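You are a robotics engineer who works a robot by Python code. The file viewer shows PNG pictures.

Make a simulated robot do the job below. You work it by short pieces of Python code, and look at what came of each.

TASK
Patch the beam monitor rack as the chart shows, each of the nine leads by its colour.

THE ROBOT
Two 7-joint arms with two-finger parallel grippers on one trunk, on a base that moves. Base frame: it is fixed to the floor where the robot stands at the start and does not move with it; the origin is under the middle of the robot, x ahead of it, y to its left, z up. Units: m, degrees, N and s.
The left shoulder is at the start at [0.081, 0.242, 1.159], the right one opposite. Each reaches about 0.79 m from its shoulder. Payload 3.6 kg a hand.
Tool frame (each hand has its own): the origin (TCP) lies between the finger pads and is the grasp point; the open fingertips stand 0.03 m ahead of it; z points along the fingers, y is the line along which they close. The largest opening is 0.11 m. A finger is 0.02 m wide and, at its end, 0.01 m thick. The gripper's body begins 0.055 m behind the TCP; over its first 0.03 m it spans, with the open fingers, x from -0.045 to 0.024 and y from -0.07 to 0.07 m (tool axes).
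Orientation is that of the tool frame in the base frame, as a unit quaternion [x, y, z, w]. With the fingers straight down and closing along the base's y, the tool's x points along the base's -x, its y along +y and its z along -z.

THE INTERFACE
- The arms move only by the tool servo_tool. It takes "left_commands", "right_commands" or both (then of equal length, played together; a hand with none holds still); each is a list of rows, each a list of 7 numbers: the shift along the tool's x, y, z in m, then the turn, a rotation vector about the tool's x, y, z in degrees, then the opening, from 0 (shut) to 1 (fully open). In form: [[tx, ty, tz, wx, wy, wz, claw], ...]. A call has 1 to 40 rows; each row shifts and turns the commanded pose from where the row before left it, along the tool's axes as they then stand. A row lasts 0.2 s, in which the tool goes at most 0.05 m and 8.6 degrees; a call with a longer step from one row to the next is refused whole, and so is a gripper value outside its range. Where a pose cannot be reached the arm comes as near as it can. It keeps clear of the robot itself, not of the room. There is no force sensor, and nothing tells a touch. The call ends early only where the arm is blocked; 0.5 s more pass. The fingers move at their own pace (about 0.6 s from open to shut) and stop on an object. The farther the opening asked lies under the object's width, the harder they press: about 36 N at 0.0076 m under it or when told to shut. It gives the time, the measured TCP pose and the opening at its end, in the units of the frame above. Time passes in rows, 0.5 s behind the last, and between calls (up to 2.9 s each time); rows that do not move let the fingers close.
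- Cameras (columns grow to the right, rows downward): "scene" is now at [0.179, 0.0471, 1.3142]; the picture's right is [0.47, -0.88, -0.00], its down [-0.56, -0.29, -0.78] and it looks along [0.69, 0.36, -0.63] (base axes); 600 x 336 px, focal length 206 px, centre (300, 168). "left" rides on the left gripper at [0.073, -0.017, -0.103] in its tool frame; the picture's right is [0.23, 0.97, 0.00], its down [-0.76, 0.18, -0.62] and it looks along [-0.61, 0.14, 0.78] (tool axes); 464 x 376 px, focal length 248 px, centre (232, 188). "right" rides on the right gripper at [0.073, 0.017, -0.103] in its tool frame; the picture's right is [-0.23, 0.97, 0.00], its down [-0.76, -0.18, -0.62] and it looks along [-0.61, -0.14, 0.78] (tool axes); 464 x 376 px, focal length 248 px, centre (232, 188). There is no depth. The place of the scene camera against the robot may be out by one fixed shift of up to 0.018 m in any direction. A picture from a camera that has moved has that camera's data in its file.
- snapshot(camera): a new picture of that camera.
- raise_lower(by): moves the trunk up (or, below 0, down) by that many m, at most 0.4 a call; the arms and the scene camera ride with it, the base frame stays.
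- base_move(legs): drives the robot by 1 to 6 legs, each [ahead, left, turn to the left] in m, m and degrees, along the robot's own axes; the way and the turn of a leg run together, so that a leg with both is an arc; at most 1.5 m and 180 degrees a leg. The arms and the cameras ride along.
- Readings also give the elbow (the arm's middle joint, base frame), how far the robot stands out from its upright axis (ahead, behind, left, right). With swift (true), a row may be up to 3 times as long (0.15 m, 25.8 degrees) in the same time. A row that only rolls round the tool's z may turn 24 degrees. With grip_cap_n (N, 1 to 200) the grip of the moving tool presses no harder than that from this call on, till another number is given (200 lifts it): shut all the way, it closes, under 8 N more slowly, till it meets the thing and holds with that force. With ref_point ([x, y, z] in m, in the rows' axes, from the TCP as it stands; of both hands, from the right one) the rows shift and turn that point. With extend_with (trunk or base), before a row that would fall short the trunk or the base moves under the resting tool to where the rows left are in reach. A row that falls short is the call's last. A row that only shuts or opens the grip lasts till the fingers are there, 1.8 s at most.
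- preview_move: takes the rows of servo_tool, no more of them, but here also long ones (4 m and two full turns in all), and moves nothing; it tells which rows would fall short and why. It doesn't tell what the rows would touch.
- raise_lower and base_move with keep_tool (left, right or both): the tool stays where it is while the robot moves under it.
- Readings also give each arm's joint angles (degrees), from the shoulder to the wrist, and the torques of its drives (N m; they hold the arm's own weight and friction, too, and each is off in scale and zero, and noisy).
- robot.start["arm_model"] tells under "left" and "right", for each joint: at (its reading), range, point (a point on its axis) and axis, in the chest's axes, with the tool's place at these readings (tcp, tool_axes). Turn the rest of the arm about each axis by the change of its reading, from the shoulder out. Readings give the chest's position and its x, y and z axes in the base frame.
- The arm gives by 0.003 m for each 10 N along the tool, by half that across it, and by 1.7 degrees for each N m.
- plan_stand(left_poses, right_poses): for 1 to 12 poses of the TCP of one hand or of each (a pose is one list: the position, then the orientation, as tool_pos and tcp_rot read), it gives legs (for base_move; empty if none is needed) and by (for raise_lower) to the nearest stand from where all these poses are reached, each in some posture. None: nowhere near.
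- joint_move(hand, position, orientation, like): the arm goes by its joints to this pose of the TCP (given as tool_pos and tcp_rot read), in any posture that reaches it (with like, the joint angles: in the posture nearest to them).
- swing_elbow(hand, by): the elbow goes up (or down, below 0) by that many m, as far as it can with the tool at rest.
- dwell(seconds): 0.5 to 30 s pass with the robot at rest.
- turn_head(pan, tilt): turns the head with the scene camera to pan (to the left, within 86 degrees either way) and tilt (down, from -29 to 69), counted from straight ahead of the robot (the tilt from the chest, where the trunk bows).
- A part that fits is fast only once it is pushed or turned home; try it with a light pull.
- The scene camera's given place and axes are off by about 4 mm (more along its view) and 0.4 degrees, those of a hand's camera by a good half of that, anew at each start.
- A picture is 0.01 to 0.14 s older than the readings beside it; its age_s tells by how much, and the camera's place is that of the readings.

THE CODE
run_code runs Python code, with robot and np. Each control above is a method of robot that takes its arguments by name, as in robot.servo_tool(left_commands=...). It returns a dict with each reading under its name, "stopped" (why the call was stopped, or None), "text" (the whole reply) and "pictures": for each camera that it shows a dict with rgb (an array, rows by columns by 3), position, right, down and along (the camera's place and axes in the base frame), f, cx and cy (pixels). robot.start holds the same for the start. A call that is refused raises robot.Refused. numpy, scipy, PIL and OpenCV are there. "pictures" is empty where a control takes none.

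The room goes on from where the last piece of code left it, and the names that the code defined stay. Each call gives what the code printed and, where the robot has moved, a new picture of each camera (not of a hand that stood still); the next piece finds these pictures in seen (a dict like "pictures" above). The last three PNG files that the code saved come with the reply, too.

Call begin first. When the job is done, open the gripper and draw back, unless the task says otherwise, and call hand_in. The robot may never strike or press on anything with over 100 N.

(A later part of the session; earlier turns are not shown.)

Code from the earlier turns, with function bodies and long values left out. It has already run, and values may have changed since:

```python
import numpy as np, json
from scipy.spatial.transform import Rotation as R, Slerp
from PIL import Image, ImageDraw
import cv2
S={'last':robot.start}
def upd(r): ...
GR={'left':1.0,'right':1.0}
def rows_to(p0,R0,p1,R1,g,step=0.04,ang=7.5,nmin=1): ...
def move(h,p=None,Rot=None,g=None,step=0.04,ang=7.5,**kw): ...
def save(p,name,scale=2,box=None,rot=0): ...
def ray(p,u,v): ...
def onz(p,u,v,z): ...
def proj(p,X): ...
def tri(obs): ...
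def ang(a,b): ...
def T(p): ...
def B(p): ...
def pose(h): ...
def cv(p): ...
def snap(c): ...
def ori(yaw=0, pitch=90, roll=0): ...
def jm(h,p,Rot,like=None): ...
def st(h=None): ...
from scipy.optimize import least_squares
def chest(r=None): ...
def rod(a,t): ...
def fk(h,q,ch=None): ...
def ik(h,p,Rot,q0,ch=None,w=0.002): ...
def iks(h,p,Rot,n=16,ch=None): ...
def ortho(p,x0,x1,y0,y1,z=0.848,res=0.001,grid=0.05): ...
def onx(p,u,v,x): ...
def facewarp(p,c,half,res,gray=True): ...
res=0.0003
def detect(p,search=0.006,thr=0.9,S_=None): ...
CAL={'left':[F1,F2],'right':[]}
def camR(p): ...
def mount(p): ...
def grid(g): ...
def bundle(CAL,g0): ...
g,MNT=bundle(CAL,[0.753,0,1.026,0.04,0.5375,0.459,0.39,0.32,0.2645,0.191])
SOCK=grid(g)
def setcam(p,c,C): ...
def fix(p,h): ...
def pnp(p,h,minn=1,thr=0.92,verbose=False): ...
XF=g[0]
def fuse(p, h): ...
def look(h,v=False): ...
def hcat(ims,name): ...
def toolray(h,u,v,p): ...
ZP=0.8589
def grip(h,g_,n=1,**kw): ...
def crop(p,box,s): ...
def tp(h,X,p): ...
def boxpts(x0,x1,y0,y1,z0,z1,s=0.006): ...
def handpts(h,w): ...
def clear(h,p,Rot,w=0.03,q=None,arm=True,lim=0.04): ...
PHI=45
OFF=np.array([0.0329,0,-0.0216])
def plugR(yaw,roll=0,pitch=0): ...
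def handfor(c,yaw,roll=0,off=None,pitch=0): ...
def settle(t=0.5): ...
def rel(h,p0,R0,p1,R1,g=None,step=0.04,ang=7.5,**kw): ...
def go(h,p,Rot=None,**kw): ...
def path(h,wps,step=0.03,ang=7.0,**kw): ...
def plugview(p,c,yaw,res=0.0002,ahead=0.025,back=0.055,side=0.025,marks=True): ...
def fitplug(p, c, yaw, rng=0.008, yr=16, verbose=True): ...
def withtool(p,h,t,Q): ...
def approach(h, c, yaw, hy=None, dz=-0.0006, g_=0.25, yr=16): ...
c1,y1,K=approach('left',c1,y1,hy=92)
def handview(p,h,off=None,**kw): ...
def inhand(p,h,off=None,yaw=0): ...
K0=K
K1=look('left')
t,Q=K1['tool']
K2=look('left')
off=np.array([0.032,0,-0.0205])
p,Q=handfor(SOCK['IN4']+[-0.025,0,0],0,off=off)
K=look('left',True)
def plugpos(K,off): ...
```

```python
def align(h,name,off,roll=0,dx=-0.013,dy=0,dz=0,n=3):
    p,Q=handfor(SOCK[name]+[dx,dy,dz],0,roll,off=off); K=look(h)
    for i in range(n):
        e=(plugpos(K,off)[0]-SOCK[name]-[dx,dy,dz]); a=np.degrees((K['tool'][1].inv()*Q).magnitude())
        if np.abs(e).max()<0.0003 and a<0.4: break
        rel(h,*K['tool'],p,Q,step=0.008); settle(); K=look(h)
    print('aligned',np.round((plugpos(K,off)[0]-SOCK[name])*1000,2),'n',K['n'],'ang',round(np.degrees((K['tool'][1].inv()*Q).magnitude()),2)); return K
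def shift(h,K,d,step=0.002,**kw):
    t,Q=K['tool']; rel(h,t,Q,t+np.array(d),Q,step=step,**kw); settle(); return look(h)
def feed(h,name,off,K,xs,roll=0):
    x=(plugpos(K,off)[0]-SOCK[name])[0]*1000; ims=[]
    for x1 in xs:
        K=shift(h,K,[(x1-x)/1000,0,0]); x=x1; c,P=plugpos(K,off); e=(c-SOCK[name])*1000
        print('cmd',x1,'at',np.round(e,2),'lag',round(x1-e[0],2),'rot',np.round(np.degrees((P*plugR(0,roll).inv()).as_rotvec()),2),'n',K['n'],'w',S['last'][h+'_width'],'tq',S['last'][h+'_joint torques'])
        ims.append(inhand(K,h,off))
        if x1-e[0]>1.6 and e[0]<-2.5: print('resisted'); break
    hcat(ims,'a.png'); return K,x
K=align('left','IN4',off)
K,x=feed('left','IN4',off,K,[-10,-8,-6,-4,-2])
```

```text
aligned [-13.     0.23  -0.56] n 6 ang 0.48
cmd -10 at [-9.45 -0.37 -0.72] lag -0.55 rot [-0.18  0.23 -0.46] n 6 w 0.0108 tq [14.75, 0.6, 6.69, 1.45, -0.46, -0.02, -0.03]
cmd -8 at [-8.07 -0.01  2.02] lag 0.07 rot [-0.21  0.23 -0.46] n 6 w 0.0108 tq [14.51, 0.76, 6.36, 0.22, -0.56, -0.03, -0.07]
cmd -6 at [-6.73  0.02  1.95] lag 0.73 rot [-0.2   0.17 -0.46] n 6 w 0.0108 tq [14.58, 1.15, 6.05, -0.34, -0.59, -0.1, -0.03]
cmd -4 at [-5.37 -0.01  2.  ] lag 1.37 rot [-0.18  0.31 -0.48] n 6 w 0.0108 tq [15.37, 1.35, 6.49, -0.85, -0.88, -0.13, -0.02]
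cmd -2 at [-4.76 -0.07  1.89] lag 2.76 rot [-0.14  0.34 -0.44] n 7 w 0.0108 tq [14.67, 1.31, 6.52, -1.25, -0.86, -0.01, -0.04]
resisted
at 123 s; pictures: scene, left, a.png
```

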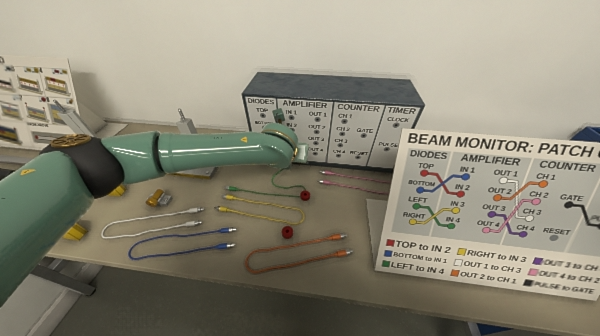

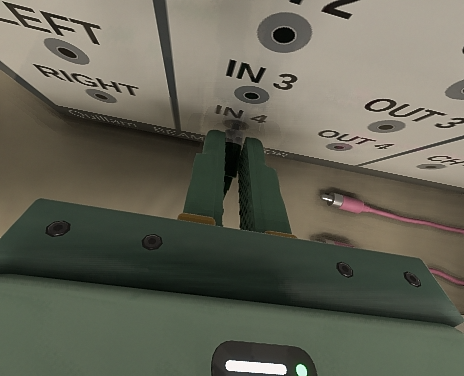

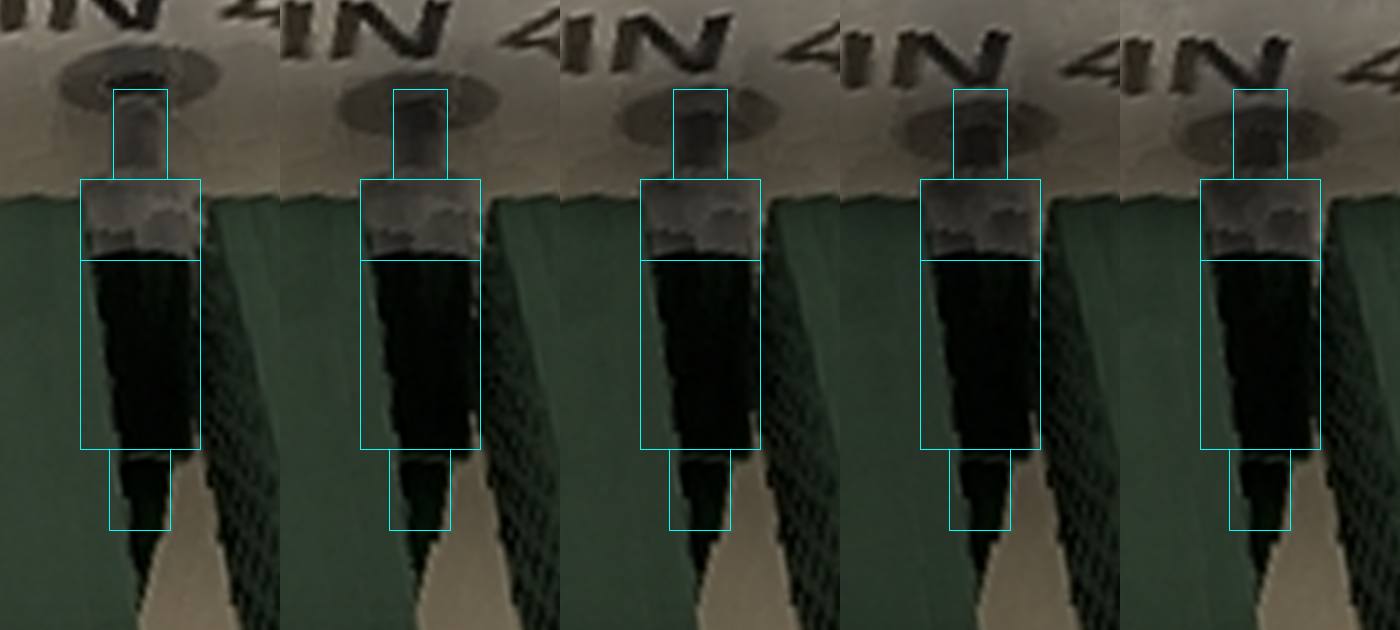

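```python
off=np.array([0.032,0,-0.0225])
def rep(h,name,off,K,x,roll=0):
    c,P=plugpos(K,off); e=(c-SOCK[name])*1000
    print('cmd',x,'at',np.round(e,2),'rot',np.round(np.degrees((P*plugR(0,roll).inv()).as_rotvec()),2),'n',K['n'],'w',S['last'][h+'_width'],'tq',S['last'][h+'_joint torques']); return inhand(K,h,off)
ims=[]
K=shift('left',K,[0,0,0.002]); ims.append(rep('left','IN4',off,K,-2))
for x in(0,2,4):
    K=shift('left',K,[0.002,0,0]); ims.append(rep('left','IN4',off,K,x))
hcat(ims,'a.png')
```

```text
cmd -2 at [-4.49 -0.08 -0.01] rot [-0.09  0.64 -0.51] n 7 w 0.0108 tq [17.25, 0.6, 7.83, -0.96, -1.37, -0.1, -0.04]
cmd 0 at [-1.71 -0.14  0.06] rot [-0.01  0.51 -0.16] n 6 w 0.0108 tq [16.24, 1.57, 6.97, -1.08, -1.16, -0.1, -0.06]
cmd 2 at [-0.17 -0.17  0.08] rot [-0.02  0.68 -0.14] n 6 w 0.0108 tq [16.75, 1.42, 7.46, -1.67, -1.34, -0.14, -0.04]
cmd 4 at [-0.16 -0.17  0.1 ] rot [-0.01  0.83 -0.11] n 6 w 0.0108 tq [17.18, 1.52, 7.81, -2.28, -1.63, -0.1, -0.07]
at 128 s; pictures: scene, left, a.png
```

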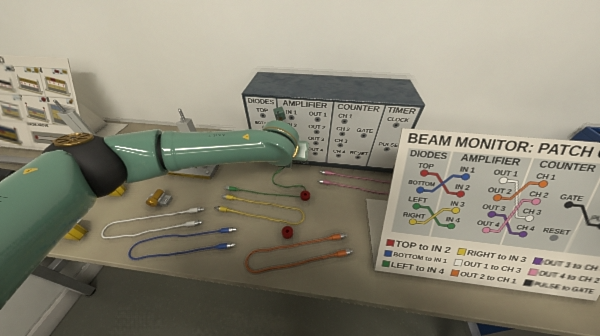

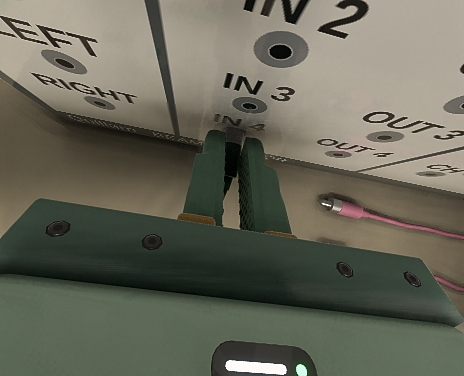

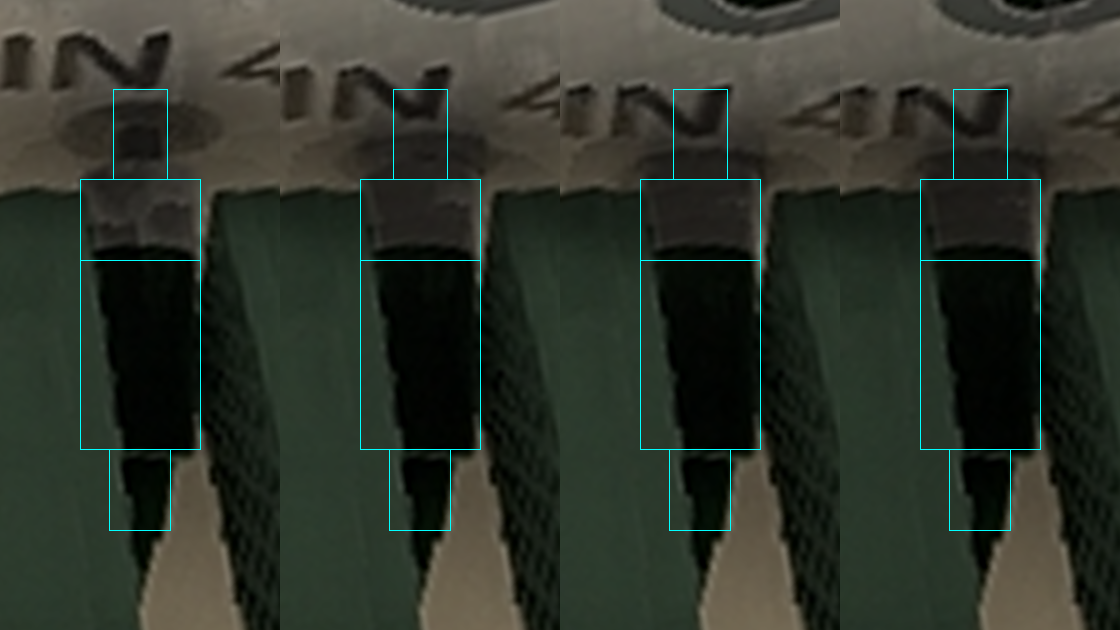

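```python
ims=[]
K=shift('left',K,[-0.004,0,0]); ims.append(rep('left','IN4',off,K,0))
K=shift('left',K,[-0.0015,0,0]); ims.append(rep('left','IN4',off,K,-1.5))
K=shift('left',K,[0.0045,0,0]); ims.append(rep('left','IN4',off,K,3))
K=shift('left',K,[-0.0025,0,0]); ims.append(rep('left','IN4',off,K,0.5))
print(grip('left',0.22,2)); settle(); K=look('left'); ims.append(rep('left','IN4',off,K,0.5))
K=shift('left',K,[-0.02,0,0.025],step=0.01)
hcat(ims,'a.png')
K=shift('left',K,[-0.04,0.02,0.04],step=0.02)
hcat([plugview(K,SOCK['IN4'],0,res=0.0001,ahead=0.018,back=0.045,side=0.014)],'b.png')
```

```text
cmd 0 at [-0.14 -0.18  0.08] rot [ 0.   0.4 -0.1] n 6 w 0.0108 tq [15.45, 1.07, 6.62, -0.03, -0.75, -0.13, -0.04]
cmd -1.5 at [-0.17 -0.17  0.11] rot [-0.09  0.28 -0.19] n 6 w 0.0108 tq [15.14, 1.06, 6.48, 1.23, -0.44, -0.26, -0.05]
cmd 3 at [-0.18 -0.15  0.14] rot [-0.15  0.69 -0.25] n 6 w 0.0108 tq [17.03, 2.39, 7.23, -1.39, -1.28, -0.43, -0.04]
cmd 0.5 at [-0.16 -0.17  0.07] rot [-0.04  0.23 -0.06] n 6 w 0.0108 tq [14.53, -0.09, 6.14, 1.17, -0.39, 0.01, -0.03]
0.0245
cmd 0.5 at [ 0.64  0.63 -0.15] rot [-0.06  0.26 -0.08] n 6 w 0.0245 tq [14.76, 0.11, 6.37, 1.63, -0.37, 0.03, -0.05]
at 138 s; pictures: scene, left, a.png, b.png
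```

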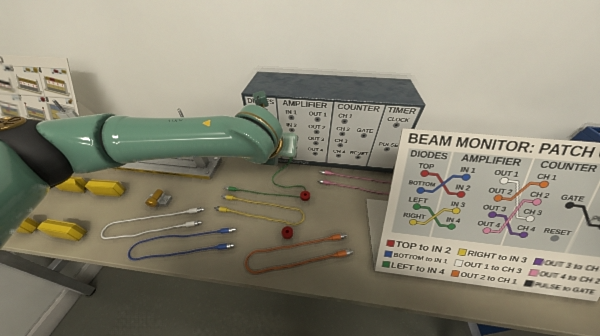

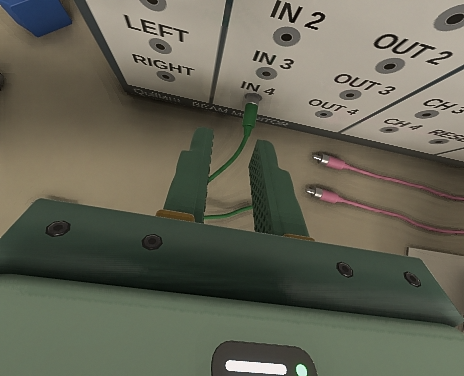

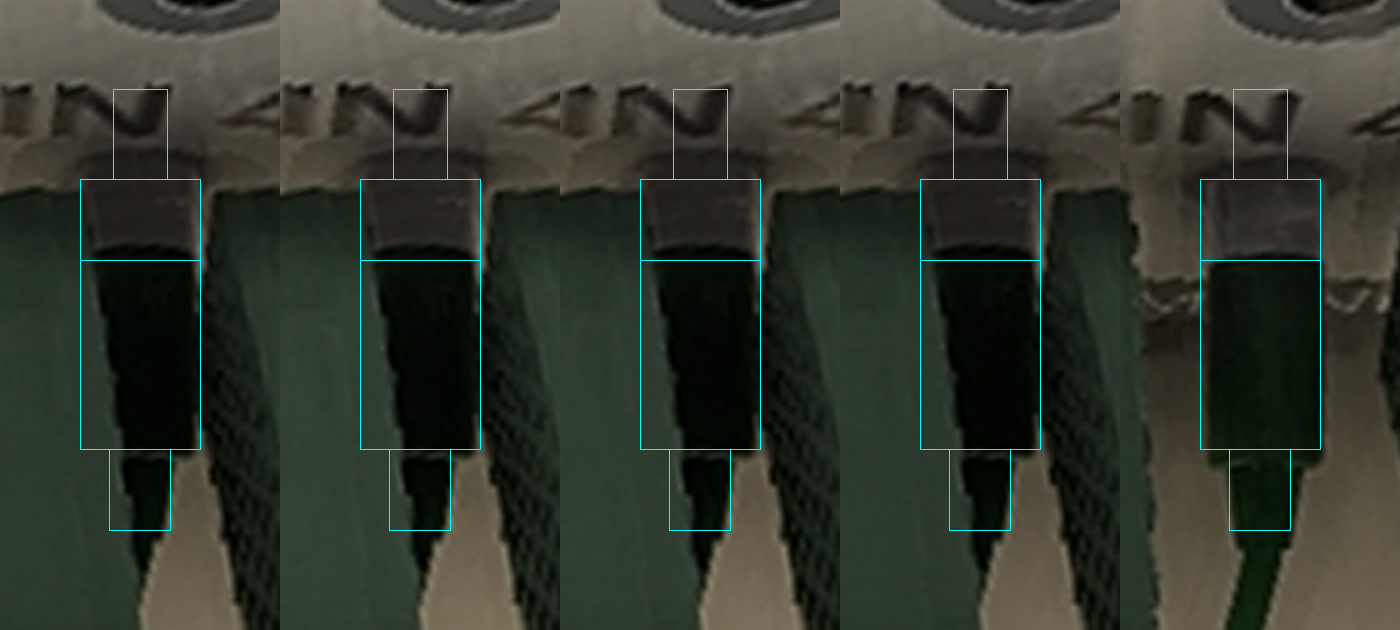

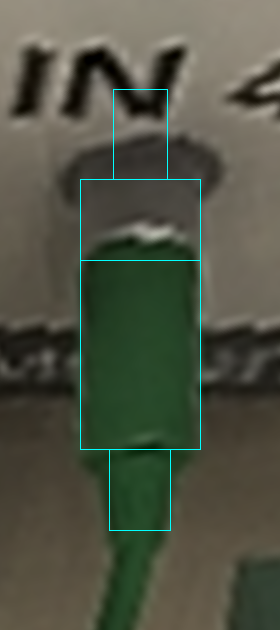

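```python
OFFI=np.array([0.0322,0,-0.0223])
def closeup(h,lift=0.03):
    K0=look(h); grip(h,0.14); w=grip(h,0.0,2); settle(); K1=look(h)
    t,Q=K1['tool']; rel(h,t,Q,t+[0,0,lift],Q,step=0.01); settle(); K2=look(h)
    hcat([inhand(k,h,OFFI) for k in (K0,K1,K2)],'b.png'); print('width',S['last'][h+'_width'],'grasp z',K1['tool'][0][2],K2['tool'][0][2]-lift); return K2
def hover(h,c,yaw,via=(),hy=None,hgt=0.045,g_=0.25):
    GR[h]=g_; p,Q=handfor(c,yaw if hy is None else hy); clear(h,p,Q)
    path(h,list(via)+[(p+[0,0,hgt+0.04],Q),(p+[0,0,hgt],Q)],step=0.03); settle(); K=look(h)
    c2,y2=fitplug(K,c,yaw,rng=0.012,yr=24); hcat([plugview(K,c2,y2)],'a.png'); return c2,y2
c,y=hover('left',[0.596,0.627,ZP],85,via=[([0.62,0.54,1.0],ori(40,45))])
c,y,K=approach('left',c,y)
```

```text
clear {'body-table': 35} (array([  96.,   22., -115.,   89.,  116., -132.,   23.]), np.float64(0.0))
left end [0.5925 0.5954 0.9245] err [-0.6  1.1 -1. ] 0.3 w 0.0275 q [104.4, 22.4, -118.9, 93.0, 122.7, -131.3, 23.8]
plug [0.5953 0.6276 0.8589] yaw 85.8 shift [0.5 0.5 0.8] score 0.34
h 0.03 tool-aim [ 0.7  1.6 -0.4] n 0 plug [0.595  0.6282 0.8589] yaw 87.1 shift [0.6 0.  1.3] score 0.35
h 0.01 tool-aim [-0.6  0.6 -0.3] n 0 plug [0.5956 0.6289 0.8589] yaw 86.7 shift [ 0.7 -0.5 -0.4] score 0.34
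h 0.004 tool-aim [ 0.3 -0.1 -0.1] n 0 
h 0.0 tool-aim [ 0.4 -0.1  0.1] n 0
at 146 s; pictures: scene, left, a.png
```

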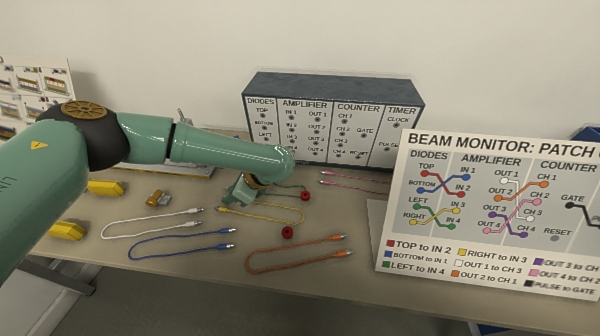

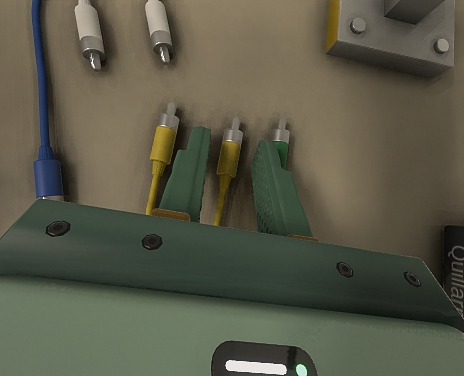

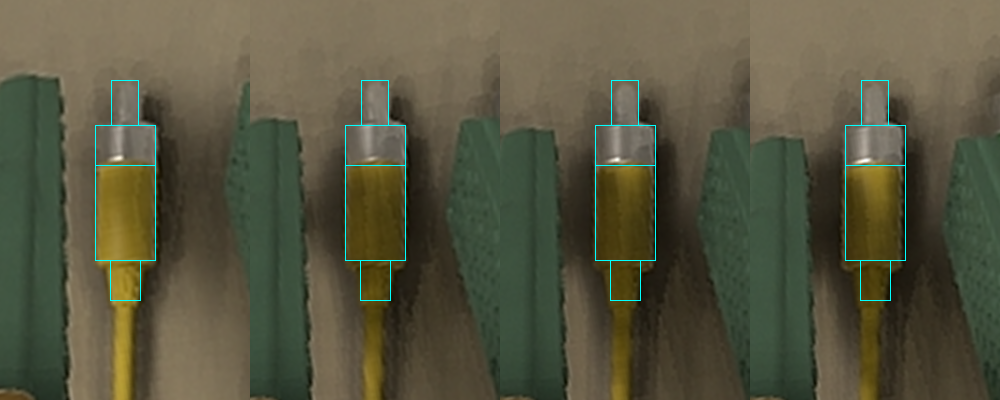

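```python
def carry(h,name,via,roll=0,off=None):
    off=OFFI if off is None else off
    p,Q=handfor(SOCK[name]+[-0.025,0,0],0,roll,off=off)
    path(h,list(via)+[(p+[-0.02,0,0.015],Q),(p,Q)],step=0.02,ang=6); settle()
    K=align(h,name,off,roll); hcat([inhand(K,h,off),crop(K,(160,50,320,200),4)],'c.png'); return K
K=closeup('left')
K=carry('left','RIGHT',[([0.61,0.59,0.96],ori(75,45)),([0.655,0.545,0.97],ori(20,45))])
```

```text
width 0.0108 grasp z 0.8795905389830109 0.8797905389830111
left end [0.6953 0.5344 0.9246] err [-3.  -2.6 -2.9] 0.6 w 0.0108 q [88.5, 40.4, -96.8, 102.4, 55.1, -74.5, -80.4]
aligned [-12.53   0.86   0.95] n 2 ang 0.41
at 159 s; pictures: scene, left, b.png, c.png
```

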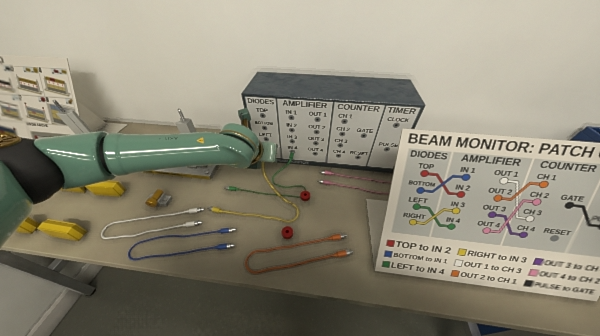

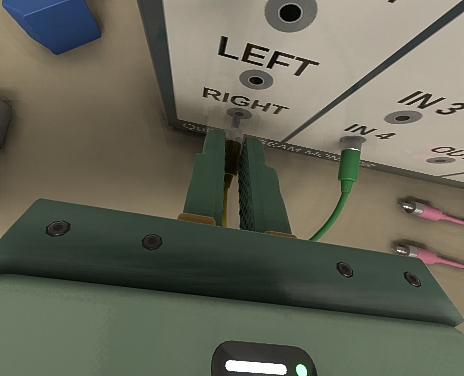

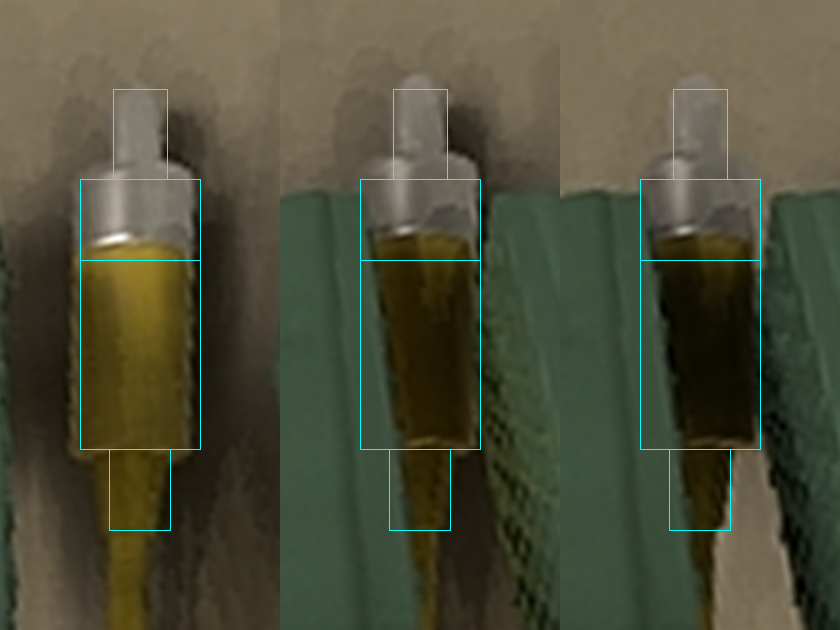

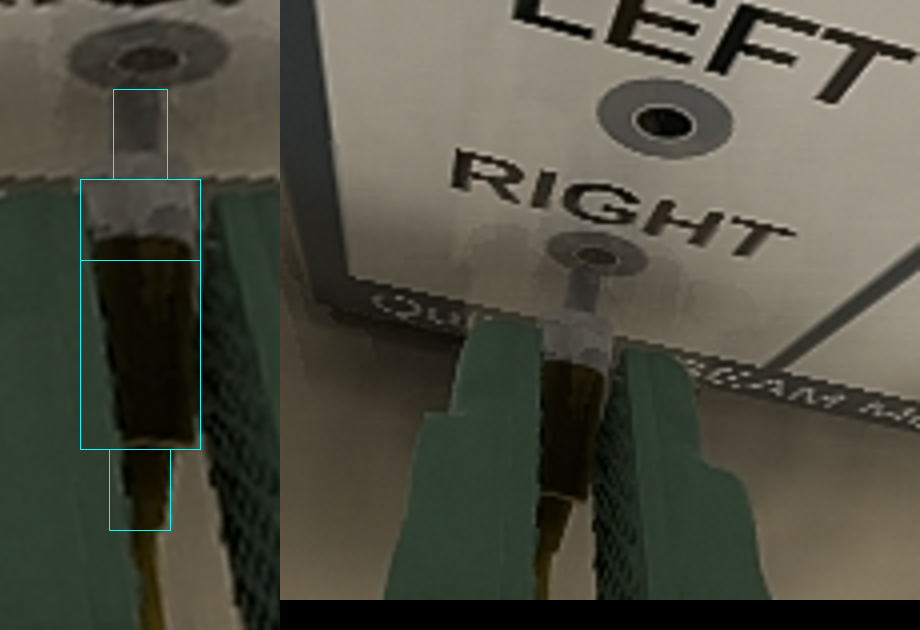

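```python
print({k:round(v[1],3) for k,v in detect(K,thr=0.6).items()})
USED={'IN4'}
_det=detect
def detect(p,search=0.006,thr=0.9,S_=None):
    return _det(p,search,min(thr,0.88),{k:v for k,v in (S_ or SOCK).items() if k not in USED})
def push(h,name,off=None,roll=0):
    off=OFFI if off is None else off
    K=look(h); E=lambda K:(plugpos(K,off)[0]-SOCK[name])*1000
    USED.add(name); cmd=E(K); ims=[]; hist=[]
    def step(d):
        nonlocal K,cmd
        K=shift(h,K,np.array(d)/1000); cmd=cmd+d; e=E(K); hist.append(e[0])
        print('  cmd',np.round(cmd,1),'at',np.round(e,2),'n',K['n']); return e
    e=step([-10-cmd[0],-cmd[1]*0.7,-cmd[2]*0.7]); ims.append(inhand(K,h,off))
    e=step([2,0,0]); e=step([2,0,0]); ims.append(inhand(K,h,off))
    if e[0]<-7.8:
        e=step([1.5,0,0])
        if e[0]<-7.6: print('NOT ENTERED'); step([-8,0,0]); USED.discard(name); hcat(ims,'a.png'); return K,False
    e=step([2,np.clip(e[1]-cmd[1],-3,3)*0.8,np.clip(e[2]-cmd[2],-3,3)*0.8])
    ok=False
    while cmd[0]<7:
        e=step([2,0,0])
        if e[0]>-2.5 and cmd[0]-e[0]>3.0 and abs(hist[-1]-hist[-2])<0.35: ok=True; break
        if cmd[0]-e[0]>6: break
    ims.append(inhand(K,h,off)); seat=e[0]
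    if ok:
        step([seat-cmd[0],0,0]); e=step([-1.6,0,0]); ok=abs(e[0]-seat)<0.5; print('seat',round(seat,2),'pull moved',round(seat-e[0],2))
        step([4.2,0,0]); step([-2.2,0,0]); ims.append(inhand(K,h,off))
    hcat(ims,'a.png'); print('OK' if ok else 'CHECK'); return K,ok
def release(h,name,roll=0,g_=0.22):
    grip(h,g_,2); settle(); K=look(h); P=plugR(0,roll)
    K=shift(h,K,P.apply([-0.02,0,0.025]),step=0.01); K=shift(h,K,P.apply([-0.04,0,0.04]),step=0.02)
    hcat([plugview(K,SOCK[name],0,res=0.0001,ahead=0.018,back=0.045,side=0.014)],'b.png'); return K
K,ok=push('left','RIGHT',np.array([0.0334,0,-0.0223]))
if ok: K=release('left','RIGHT')
```

```text
{'LEFT': 0.932, 'RIGHT': 0.834, 'IN3': 0.955, 'IN4': 0.74, 'OUT4': 0.891}
  cmd [-10.    0.1   0. ] at [-10.14   0.13   0.31] n 3
  cmd [-8.   0.1  0. ] at [-8.89 -0.4  -0.27] n 3
  cmd [-6.   0.1  0. ] at [-7.42 -0.39 -0.24] n 3
  cmd [-4.  -0.3 -0.2] at [-5.88 -0.37 -0.14] n 3
  cmd [-2.  -0.3 -0.2] at [-4.85 -0.3  -0.01] n 3
  cmd [ 0.  -0.3 -0.2] at [-4.74 -0.16  0.64] n 4
  cmd [ 2.  -0.3 -0.2] at [-1.33 -0.23  0.48] n 4
  cmd [ 4.  -0.3 -0.2] at [ 0.11 -0.27  0.47] n 4
  cmd [ 6.  -0.3 -0.2] at [ 0.12 -0.28  0.51] n 4
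  cmd [ 0.1 -0.3 -0.2] at [ 0.13 -0.3   0.48] n 4
  cmd [-1.5 -0.3 -0.2] at [ 0.05 -0.3   0.49] n 4
seat 0.12 pull moved 0.07
  cmd [ 2.7 -0.3 -0.2] at [ 0.03 -0.26  0.64] n 4
  cmd [ 0.5 -0.3 -0.2] at [ 0.05 -0.31  0.49] n 4
OK
at 179 s; pictures: scene, left, a.png, b.png
```

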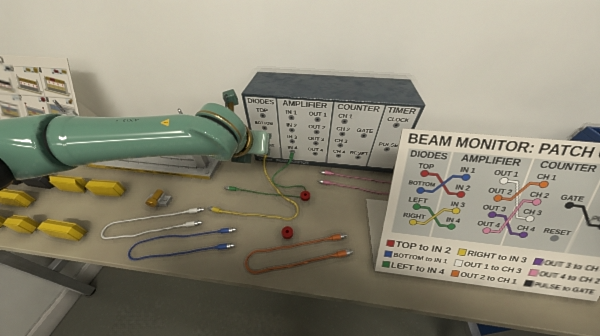

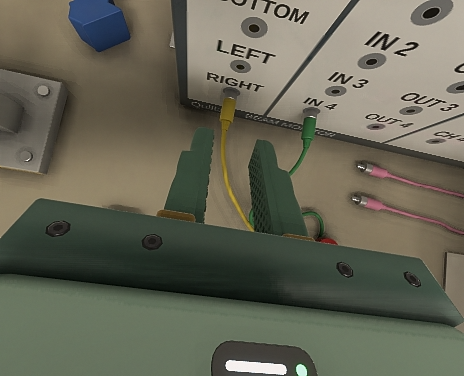

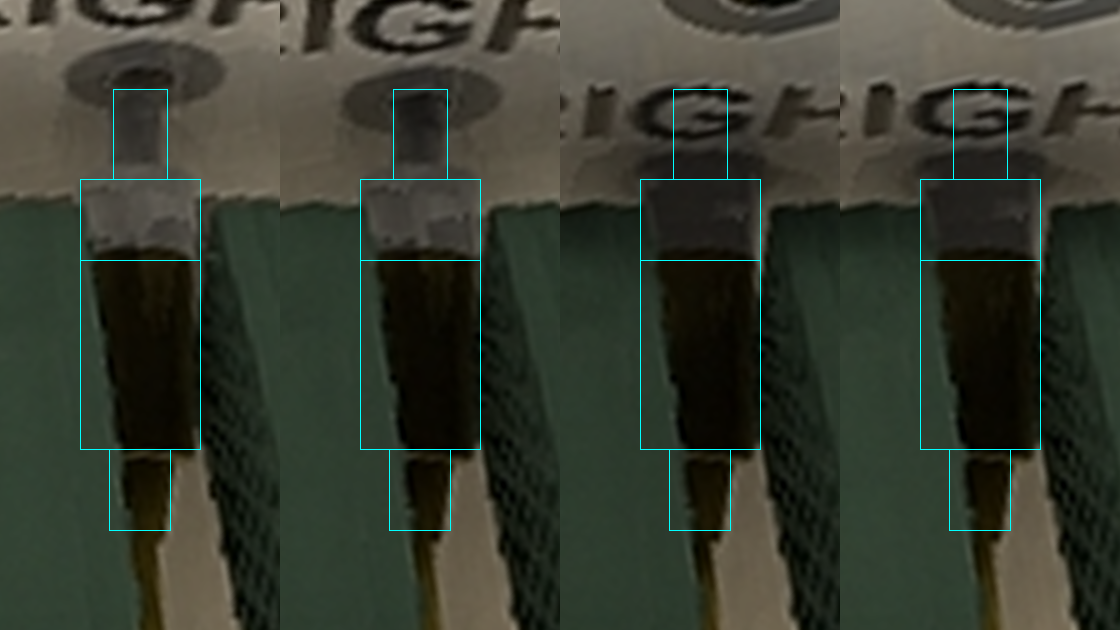

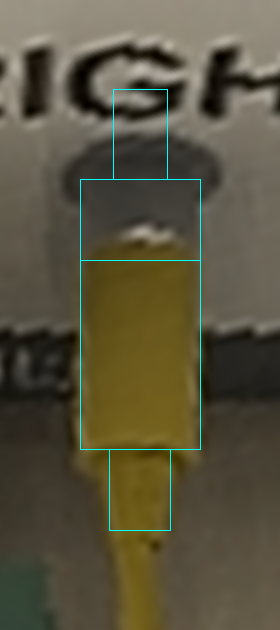

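```python
def handmask(p,h,w):
    m=np.zeros((376,464),np.uint8); sy=1
    for s in(-1,1):
        P=np.array([[x,s*y,z] for x in(-0.011,0.013) for y,z in((w/2-0.001,0.031),(w/2+0.012,0.031),(w/2-0.001,-0.05),(w/2+0.024,-0.05),(w/2+0.019,0.012))])
        cv2.fillConvexPoly(m,cv2.convexHull(tp(h,P,p).astype(np.int32)),1)
    a,b=tp(h,np.array([[0.025,-0.09,-0.054],[0.025,0.09,-0.054]]),p)
    cv2.fillConvexPoly(m,np.array([a,b,[b[0],400],[a[0],400]]).astype(np.int32),1)
    return m
USEDs=set(USED); USED.clear()
CV=[pnp(p,'left') for p in CAL['left']]
USED.update(USEDs)
ys=np.arange(0.59,0.13,-res); zs=np.arange(1.09,0.85,-res); Zg,Yg=np.meshgrid(zs,ys,indexing='ij'); Pg=np.stack([np.full_like(Zg,XF),Yg,Zg],-1)
acc=np.zeros(Zg.shape);wt=np.zeros(Zg.shape)
for p in CV:
    uv=proj(p,Pg.reshape(-1,3)).reshape(Zg.shape+(2,)).astype(np.float32)-0.5
    gI=cv2.remap(np.asarray(p['rgb']).astype(np.float32).mean(2),uv[...,0],uv[...,1],cv2.INTER_CUBIC)
    ok_=cv2.remap(cv2.erode(1-handmask(p,'left',0.11),np.ones((5,5)),borderValue=0).astype(np.float32),uv[...,0],uv[...,1],cv2.INTER_LINEAR)>0.99
    d=Pg-p['position']; dep=d@p['along']; w_=ok_*(dep>0.03)*(d[...,0]/np.maximum(dep,0.03)**3)**2
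    acc+=gI*w_; wt+=w_
TEX=(acc/np.maximum(wt,1e-9)).astype(np.float32); Image.fromarray(TEX.clip(0,255).astype(np.uint8)).save('a.png')
def survey(p,o,box,h='left',name='b.png',r_=0.0006):
    path(h,[(p,ori(*o))]); settle(); K=look(h); ortho(K,*box,ZP,r_).save(name); return K
K=survey([0.58,0.52,1.10],(0,38),(0.42,0.80,0.2,0.8))
```

```text
left end [0.5805 0.5224 1.1017] err [0.5 2.4 1.7] 0.3 w 0.0242 q [110.5, 48.2, -91.6, 135.3, 81.6, -105.8, -58.3]
at 180 s; pictures: scene, left, a.png, b.png
```

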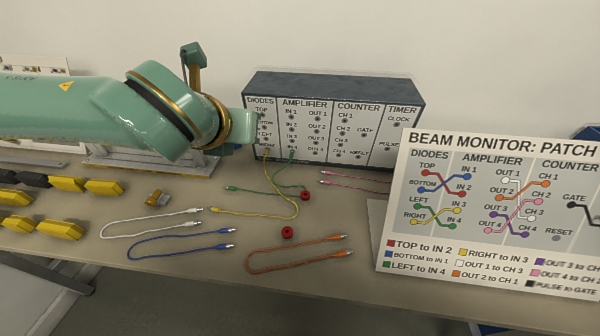

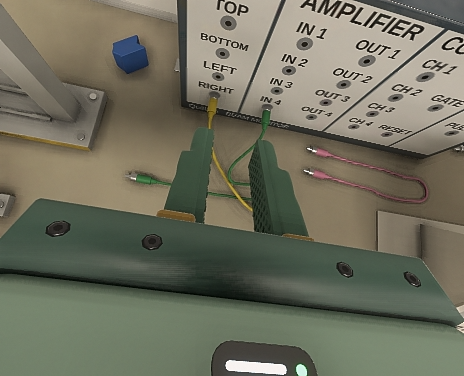

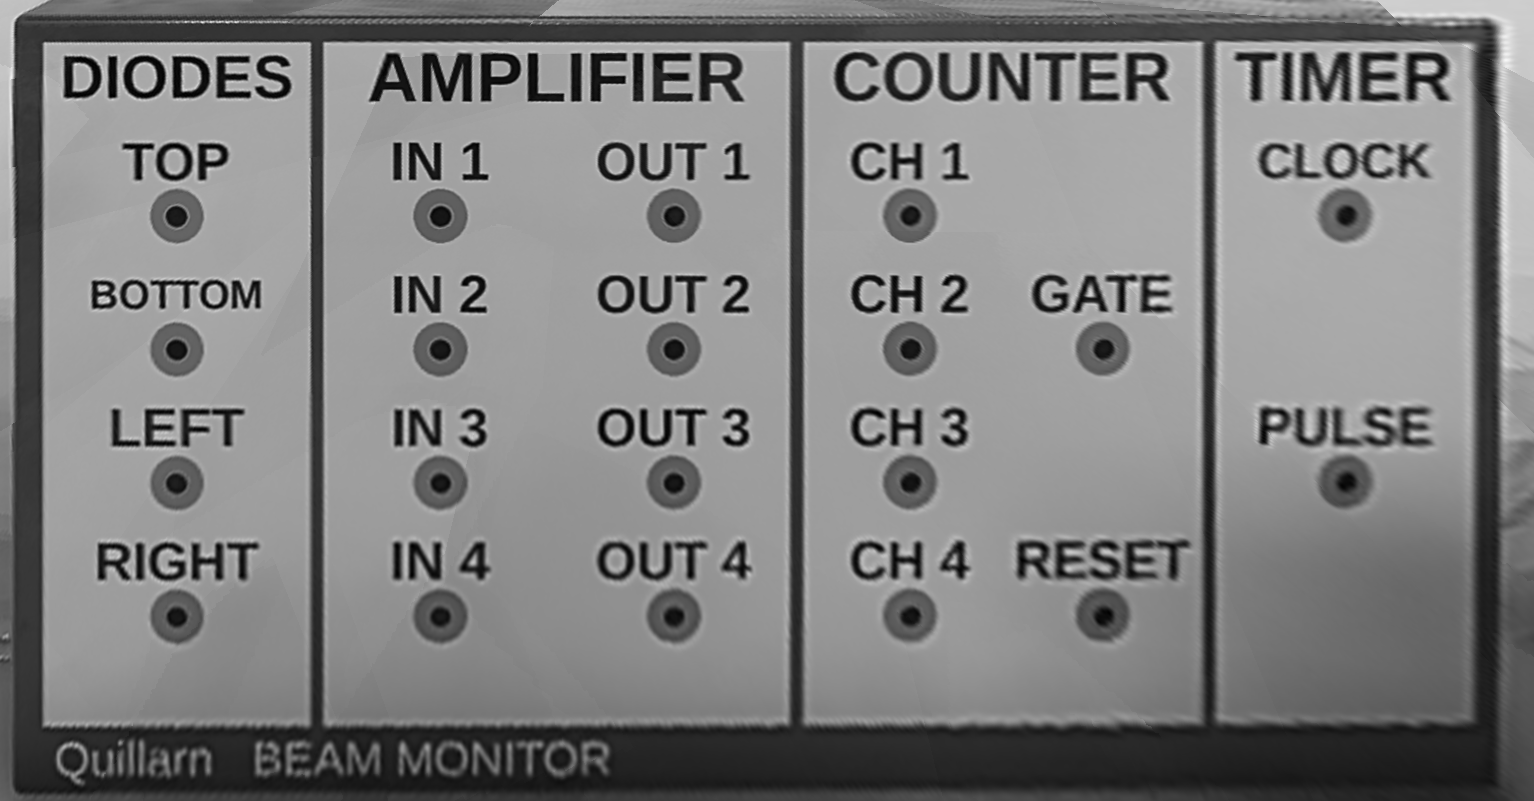

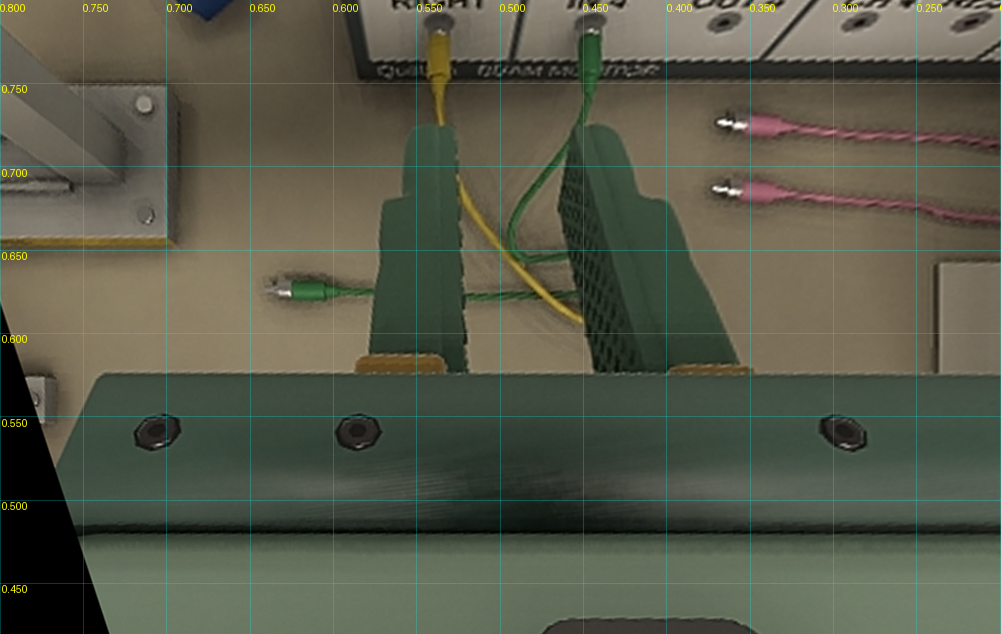

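```python
LM={}
def addlm(k,y,z,hw,hh):
    j=int(round((0.59-y)/res)); i=int(round((1.09-z)/res)); a,b=int(hw/res),int(hh/res)
    LM[k]=(np.array([XF+g[1]*(ys[j]-0.4),ys[j],zs[i]]),TEX[i-b:i+b+1,j-a:j+a+1].copy())
for k,c in SOCK.items():
    for s in(-1,1): addlm(k+'_%d'%s,c[1]+s*0.009,c[2]+0.0165,0.010,0.0072)
for n,y in enumerate([0.56,0.538,0.515,0.468,0.445,0.422,0.40,0.378,0.33,0.308,0.285,0.262,0.25,0.208,0.187,0.166]): addlm('H%d'%n,y,1.0667,0.010,0.0095)
def detlm(p,h,search=0.005,thr=0.87):
    out={}; H,W=376,464; m_=handmask(p,h,S['last'][h+'_width'])
    for k,(c,tpl) in LM.items():
        if (c-p['position'])@p['along']<0.045: continue
        cs=proj(p,c+np.array([[0,a,b] for a in(-0.011,0,0.011) for b in(-0.009,0.009)]))
        if cs.min()<1 or cs[:,0].max()>W-1 or cs[:,1].max()>H-1 or m_[cs[:,1].astype(int),cs[:,0].astype(int)].any(): continue
        if np.linalg.norm(cs[2]-cs[3])<6: continue
        im,n=facewarp(p,c,0.0102+search,res); b,a=tpl.shape[0]//2,tpl.shape[1]//2; s=int(search/res)
        m=cv2.matchTemplate(im[n-b-s:n+b+s+1,n-a-s:n+a+s+1],tpl,cv2.TM_CCOEFF_NORMED); i,j=np.unravel_index(m.argmax(),m.shape)
        if m[i,j]<thr or i in(0,2*s) or j in(0,2*s): continue
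        di=0.5*(m[i-1,j]-m[i+1,j])/(m[i-1,j]-2*m[i,j]+m[i+1,j]); dj=0.5*(m[i,j-1]-m[i,j+1])/(m[i,j-1]-2*m[i,j]+m[i,j+1])
        out[k]=(proj(p,c+np.array([0,-(j+dj-s)*res,-(i+di-s)*res])),float(m[i,j]),c)
    return out
def pnp(p,h,minn=1,thr=0.9,verbose=False):
    p=fix(p,h); d=detect(p,thr=thr); l=detlm(p,h)
    W=np.array([SOCK[k] for k in d]+[l[k][2] for k in l]); U=np.array([d[k][0] for k in d]+[l[k][0] for k in l])
    if len(W)<2: p['n']=0; return p
    t,Q=p['tool']
    def f(x):
        Q2=(R.from_rotvec(x[3:])*Q).as_matrix(); c=t+x[:3]+Q2@MNT[h][0]; X=(W-c)@(Q2@MNT[h][1])
        return np.r_[((X[:,:2]/X[:,2:]*p['f']+[p['cx'],p['cy']])-U).ravel()/0.13,x[:3]/0.0009,x[3:]/np.radians(0.13)]
    s=least_squares(f,np.zeros(6),x_scale=0.001,loss='soft_l1',f_scale=2.0); s=least_squares(f,s.x,x_scale=0.001,loss='cauchy',f_scale=2.5); x=s.x
    q=dict(p); q['tool0']=p['tool']; q['tool']=(t+x[:3],R.from_rotvec(x[3:])*Q); q=fix(q,h); q['n']=len(W)
    if verbose: print('pnp n',len(d),len(l),'dt',np.round(x[:3]*1000,1),'dr',np.round(np.degrees(x[3:]),2),'med',round(float(np.median(np.abs(s.fun[:-6]))*0.13),2))
    return q
K=look('left',True)
c,y=hover('left',[0.627,0.631,ZP],87,via=[([0.60,0.57,1.02],ori(50,45))])
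c,y,K=approach('left',c,y)
```

```text
pnp n 17 21 dt [-0.2  0.5  0.5] dr [-0.04 -0.    0.05] med 0.03
clear {'body-table': 35} (array([  95.,   20., -113.,   79.,  115., -131.,   17.]), np.float64(0.0))
left end [0.6215 0.5967 0.9214] err [-3.7 -1.5 -4.1] 0.4 w 0.0273 q [106.0, 18.4, -122.2, 83.3, 122.8, -125.3, 15.4]
plug [0.6261 0.6338 0.8589] yaw 88.1 shift [2.7 0.7 1.1] score 0.31
h 0.03 tool-aim [ 0.  -1.5 -0.5] n 0 plug [0.6256 0.6326 0.8589] yaw 88.6 shift [-1.1  0.3  0.5] score 0.34
h 0.01 tool-aim [0.7 0.7 0.1] n 0 plug [0.6248 0.6337 0.8589] yaw 89.4 shift [1.  0.6 0.8] score 0.34
h 0.004 tool-aim [0.3 0.2 0.2] n 0 
h 0.0 tool-aim [ 0.3 -0.   0.1] n 0
at 189 s; pictures: scene, left, a.png
```

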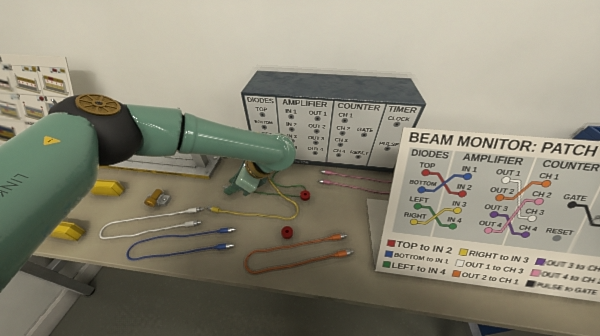

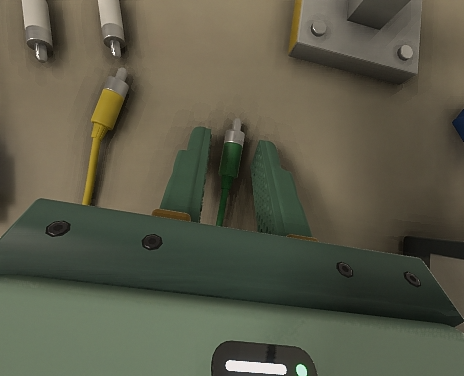

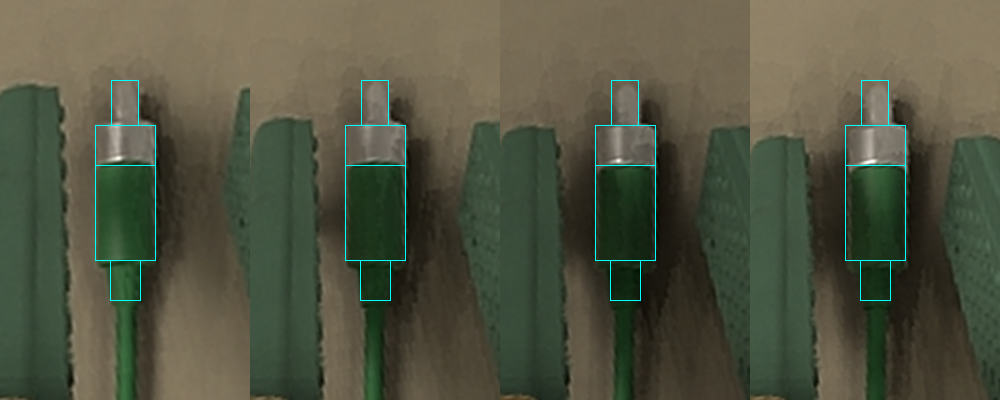

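```python
def measoff(K,h):
    im=np.asarray(plugview(handview(K,h),OFFI,0,res=0.0001,ahead=0.018,back=0.045,side=0.014,marks=False)).astype(float)
    pr=im[:,130:165].mean(1); lum=cv2.GaussianBlur(np.log(pr.min(1)+10)[:,None],(0,0),3)[:,0]; d=np.gradient(lum)
    i=205+d[205:290].argmin(); dx=(248-i)*0.0001; print('in-hand shift mm',round(dx*1000,1),'edge',round(-d[i],3)); return OFFI+[dx,0,0]
K=closeup('left'); off=measoff(K,'left')
K=carry('left','LEFT',[([0.63,0.60,0.96],ori(75,45)),([0.655,0.55,0.985],ori(20,45))],off=off)
off2=measoff(K,'left')
if np.abs(off2-off).max()<0.0008 and S['last']['left_width']>0.009:
    K,ok=push('left','LEFT',off)
    if ok: K=release('left','LEFT')
```

```text
width 0.0103 grasp z 0.8786007407388042 0.8809007407388043
in-hand shift mm -0.6 edge 0.13
left end [0.6994 0.5382 0.9693] err [0.5 1.2 1.7] 0.6 w 0.0103 q [99.2, 40.9, -101.9, 104.7, 63.1, -75.8, -79.1]
aligned [-13.69  -0.33   0.07] n 14 ang 0.44
in-hand shift mm -0.8 edge 0.174
  cmd [-10.   -0.1   0. ] at [-10.76  -0.16  -0.23] n 12
  cmd [-8.  -0.1  0. ] at [-9.39 -0.25  0.37] n 13
  cmd [-6.  -0.1  0. ] at [-7.56 -0.26  0.25] n 11
  cmd [-4.  -0.2  0.2] at [-6.95 -0.2   0.45] n 11
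  cmd [-2.  -0.2  0.2] at [-5.22 -0.28  0.46] n 11
  cmd [ 0.  -0.2  0.2] at [-4.31 -0.27  0.47] n 12
  cmd [ 2.  -0.2  0.2] at [-3.9  -0.27  0.5 ] n 12
  cmd [ 4.  -0.2  0.2] at [-0.31 -0.24  0.7 ] n 12
  cmd [ 6.  -0.2  0.2] at [-0.19 -0.24  0.71] n 12
  cmd [-0.2 -0.2  0.2] at [-0.27 -0.17  0.99] n 12
  cmd [-1.8 -0.2  0.2] at [-0.29 -0.16  1.1 ] n 12
seat -0.19 pull moved 0.1
  cmd [ 2.4 -0.2  0.2] at [-0.25 -0.19  1.08] n 12
  cmd [ 0.2 -0.2  0.2] at [-0.15 -0.27  0.92] n 12
OK
at 221 s; pictures: scene, left, c.png, a.png, b.png
```

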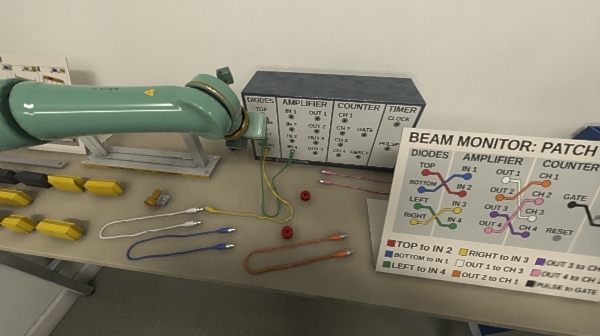

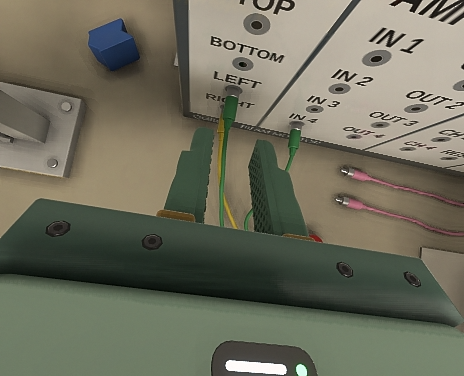

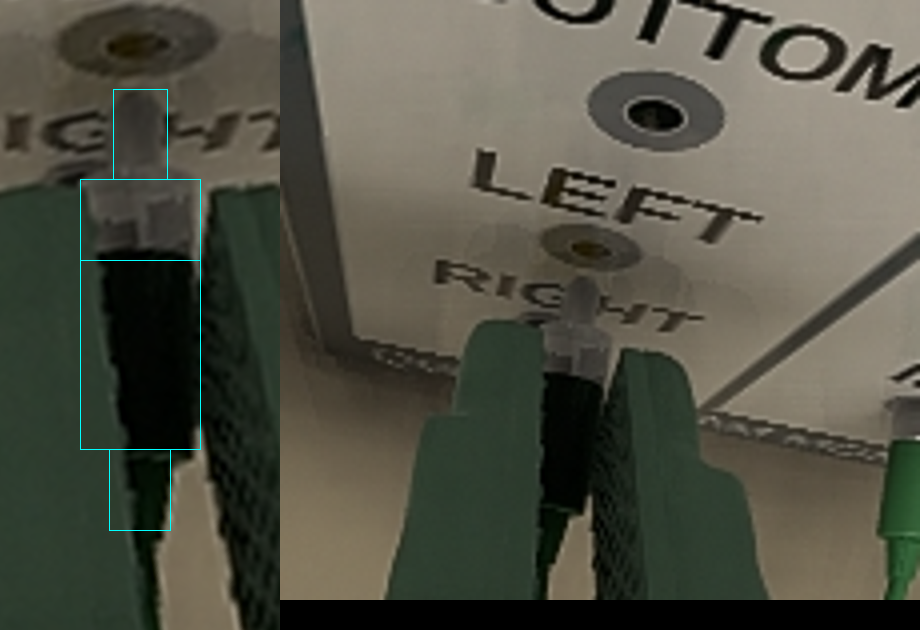

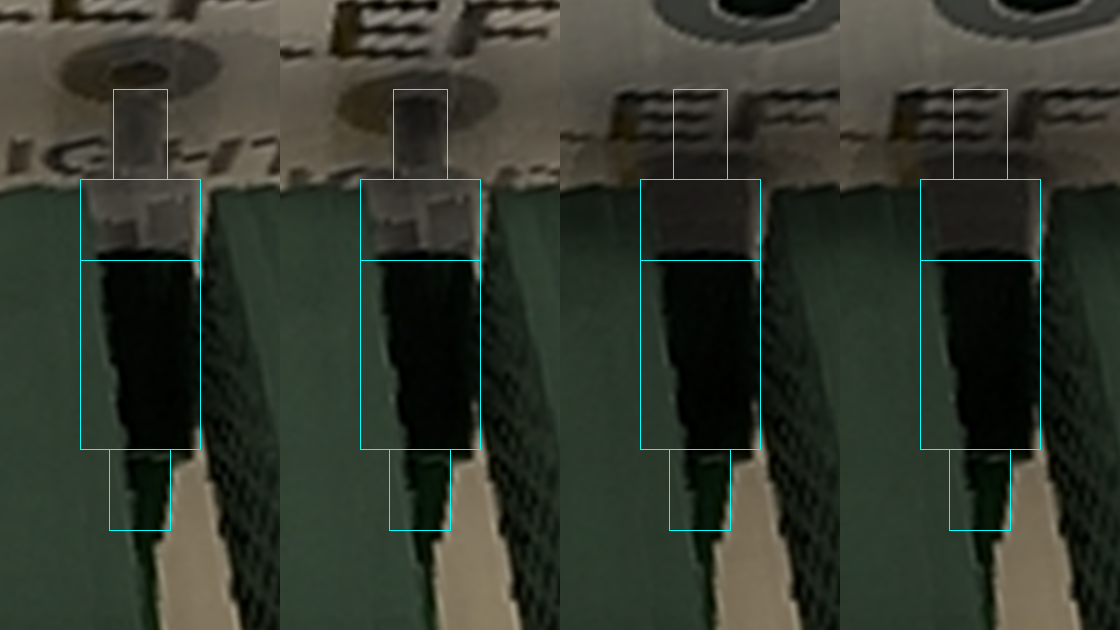

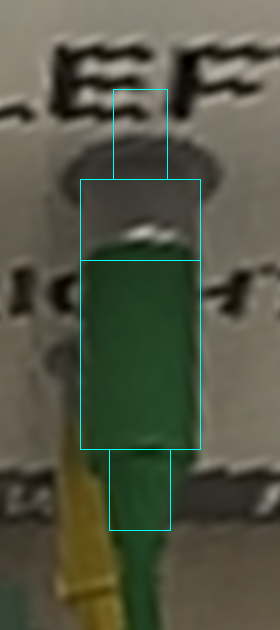

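```python
import inspect
def push(h,name,off=None,roll=0):
    off=OFFI if off is None else off
    K=look(h); E=lambda K:(plugpos(K,off)[0]-SOCK[name])*1000
    USED.add(name); cmd=E(K); ims=[]; hist=[]; log=[]
    def step(d):
        nonlocal K,cmd
        K=shift(h,K,np.array(d)/1000); cmd=cmd+d; e=E(K); hist.append(e[0])
        log.append('%.1f>(%.1f %.1f %.1f)n%d'%(cmd[0],*e,K['n'])); return e
    e=step([-10-cmd[0],-cmd[1]*0.7,-cmd[2]*0.7]); ims.append(inhand(K,h,off))
    e=step([2,0,0]); e=step([2,0,0])
    if e[0]<-7.8:
        e=step([2,0,0])
        if e[0]<-7.8: ims.append(inhand(K,h,off)); step([-8,0,0]); print('NOT ENTERED',log); USED.discard(name); hcat(ims,'a.png'); return K,False
    ims.append(inhand(K,h,off))
    e=step([2,np.clip(e[1]-cmd[1],-3,3)*0.8,np.clip(e[2]-cmd[2],-3,3)*0.8])
    ok=False
    while cmd[0]<9:
        e=step([2,0,0])
        if e[0]>-2.2 and cmd[0]-e[0]>3.0 and abs(hist[-1]-hist[-2])<0.35: ok=True; break
        if cmd[0]-e[0]>8.5: break
    ims.append(inhand(K,h,off)); seat=e[0]
    if ok:
        step([seat-cmd[0],0,0]); e=step([-1.8,0,0]); ok=abs(e[0]-seat)<0.5; print('seat',round(seat,2),'pull moved',round(seat-e[0],2))
        step([4.4,0,0]); step([-2.3,0,0]); ims.append(inhand(K,h,off))
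    print(' '.join(log)); hcat(ims,'a.png'); print(name,'OK' if ok else 'CHECK'); return K,ok
def plugin(h,name,via,roll=0,off=None):
    K=look(h); off=measoff(K,h) if off is None else off
    K=carry(h,name,via,roll,off=off); off2=measoff(K,h); ok=False
    if np.abs(off2-off).max()<0.001 and S['last'][h+'_width']>0.009:
        K,ok=push(h,name,off,roll)
        if ok: K=release(h,name,roll)
    return K,ok
SC=snap('scene'); print(onz(SC,207,209,ZP),onz(SC,216,210.5,ZP),onz(SC,287,233,0.865),onz(SC,305,196,0.865))
c,y=hover('left',[0.556,0.652,ZP],80,via=[([0.60,0.57,1.04],ori(50,45))])
```

```text
[0.5317 0.649  0.8589] [0.5305 0.6237 0.8589] [0.4904 0.4288 0.865 ] [0.6036 0.3996 0.865 ]
clear {'body-table': 35} (array([  99.,   29., -120.,  105.,  113., -130.,   27.]), np.float64(0.0))
left end [0.5501 0.62   0.9238] err [-0.2  0.4 -1.7] 0.5 w 0.0273 q [114.8, 25.0, -131.5, 109.0, 117.3, -117.8, 22.1]
plug [0.554  0.6622 0.8589] yaw 74.6 shift [ 9.8  5.3 -5.4] score 0.38
at 224 s; pictures: scene, left, a.png
```

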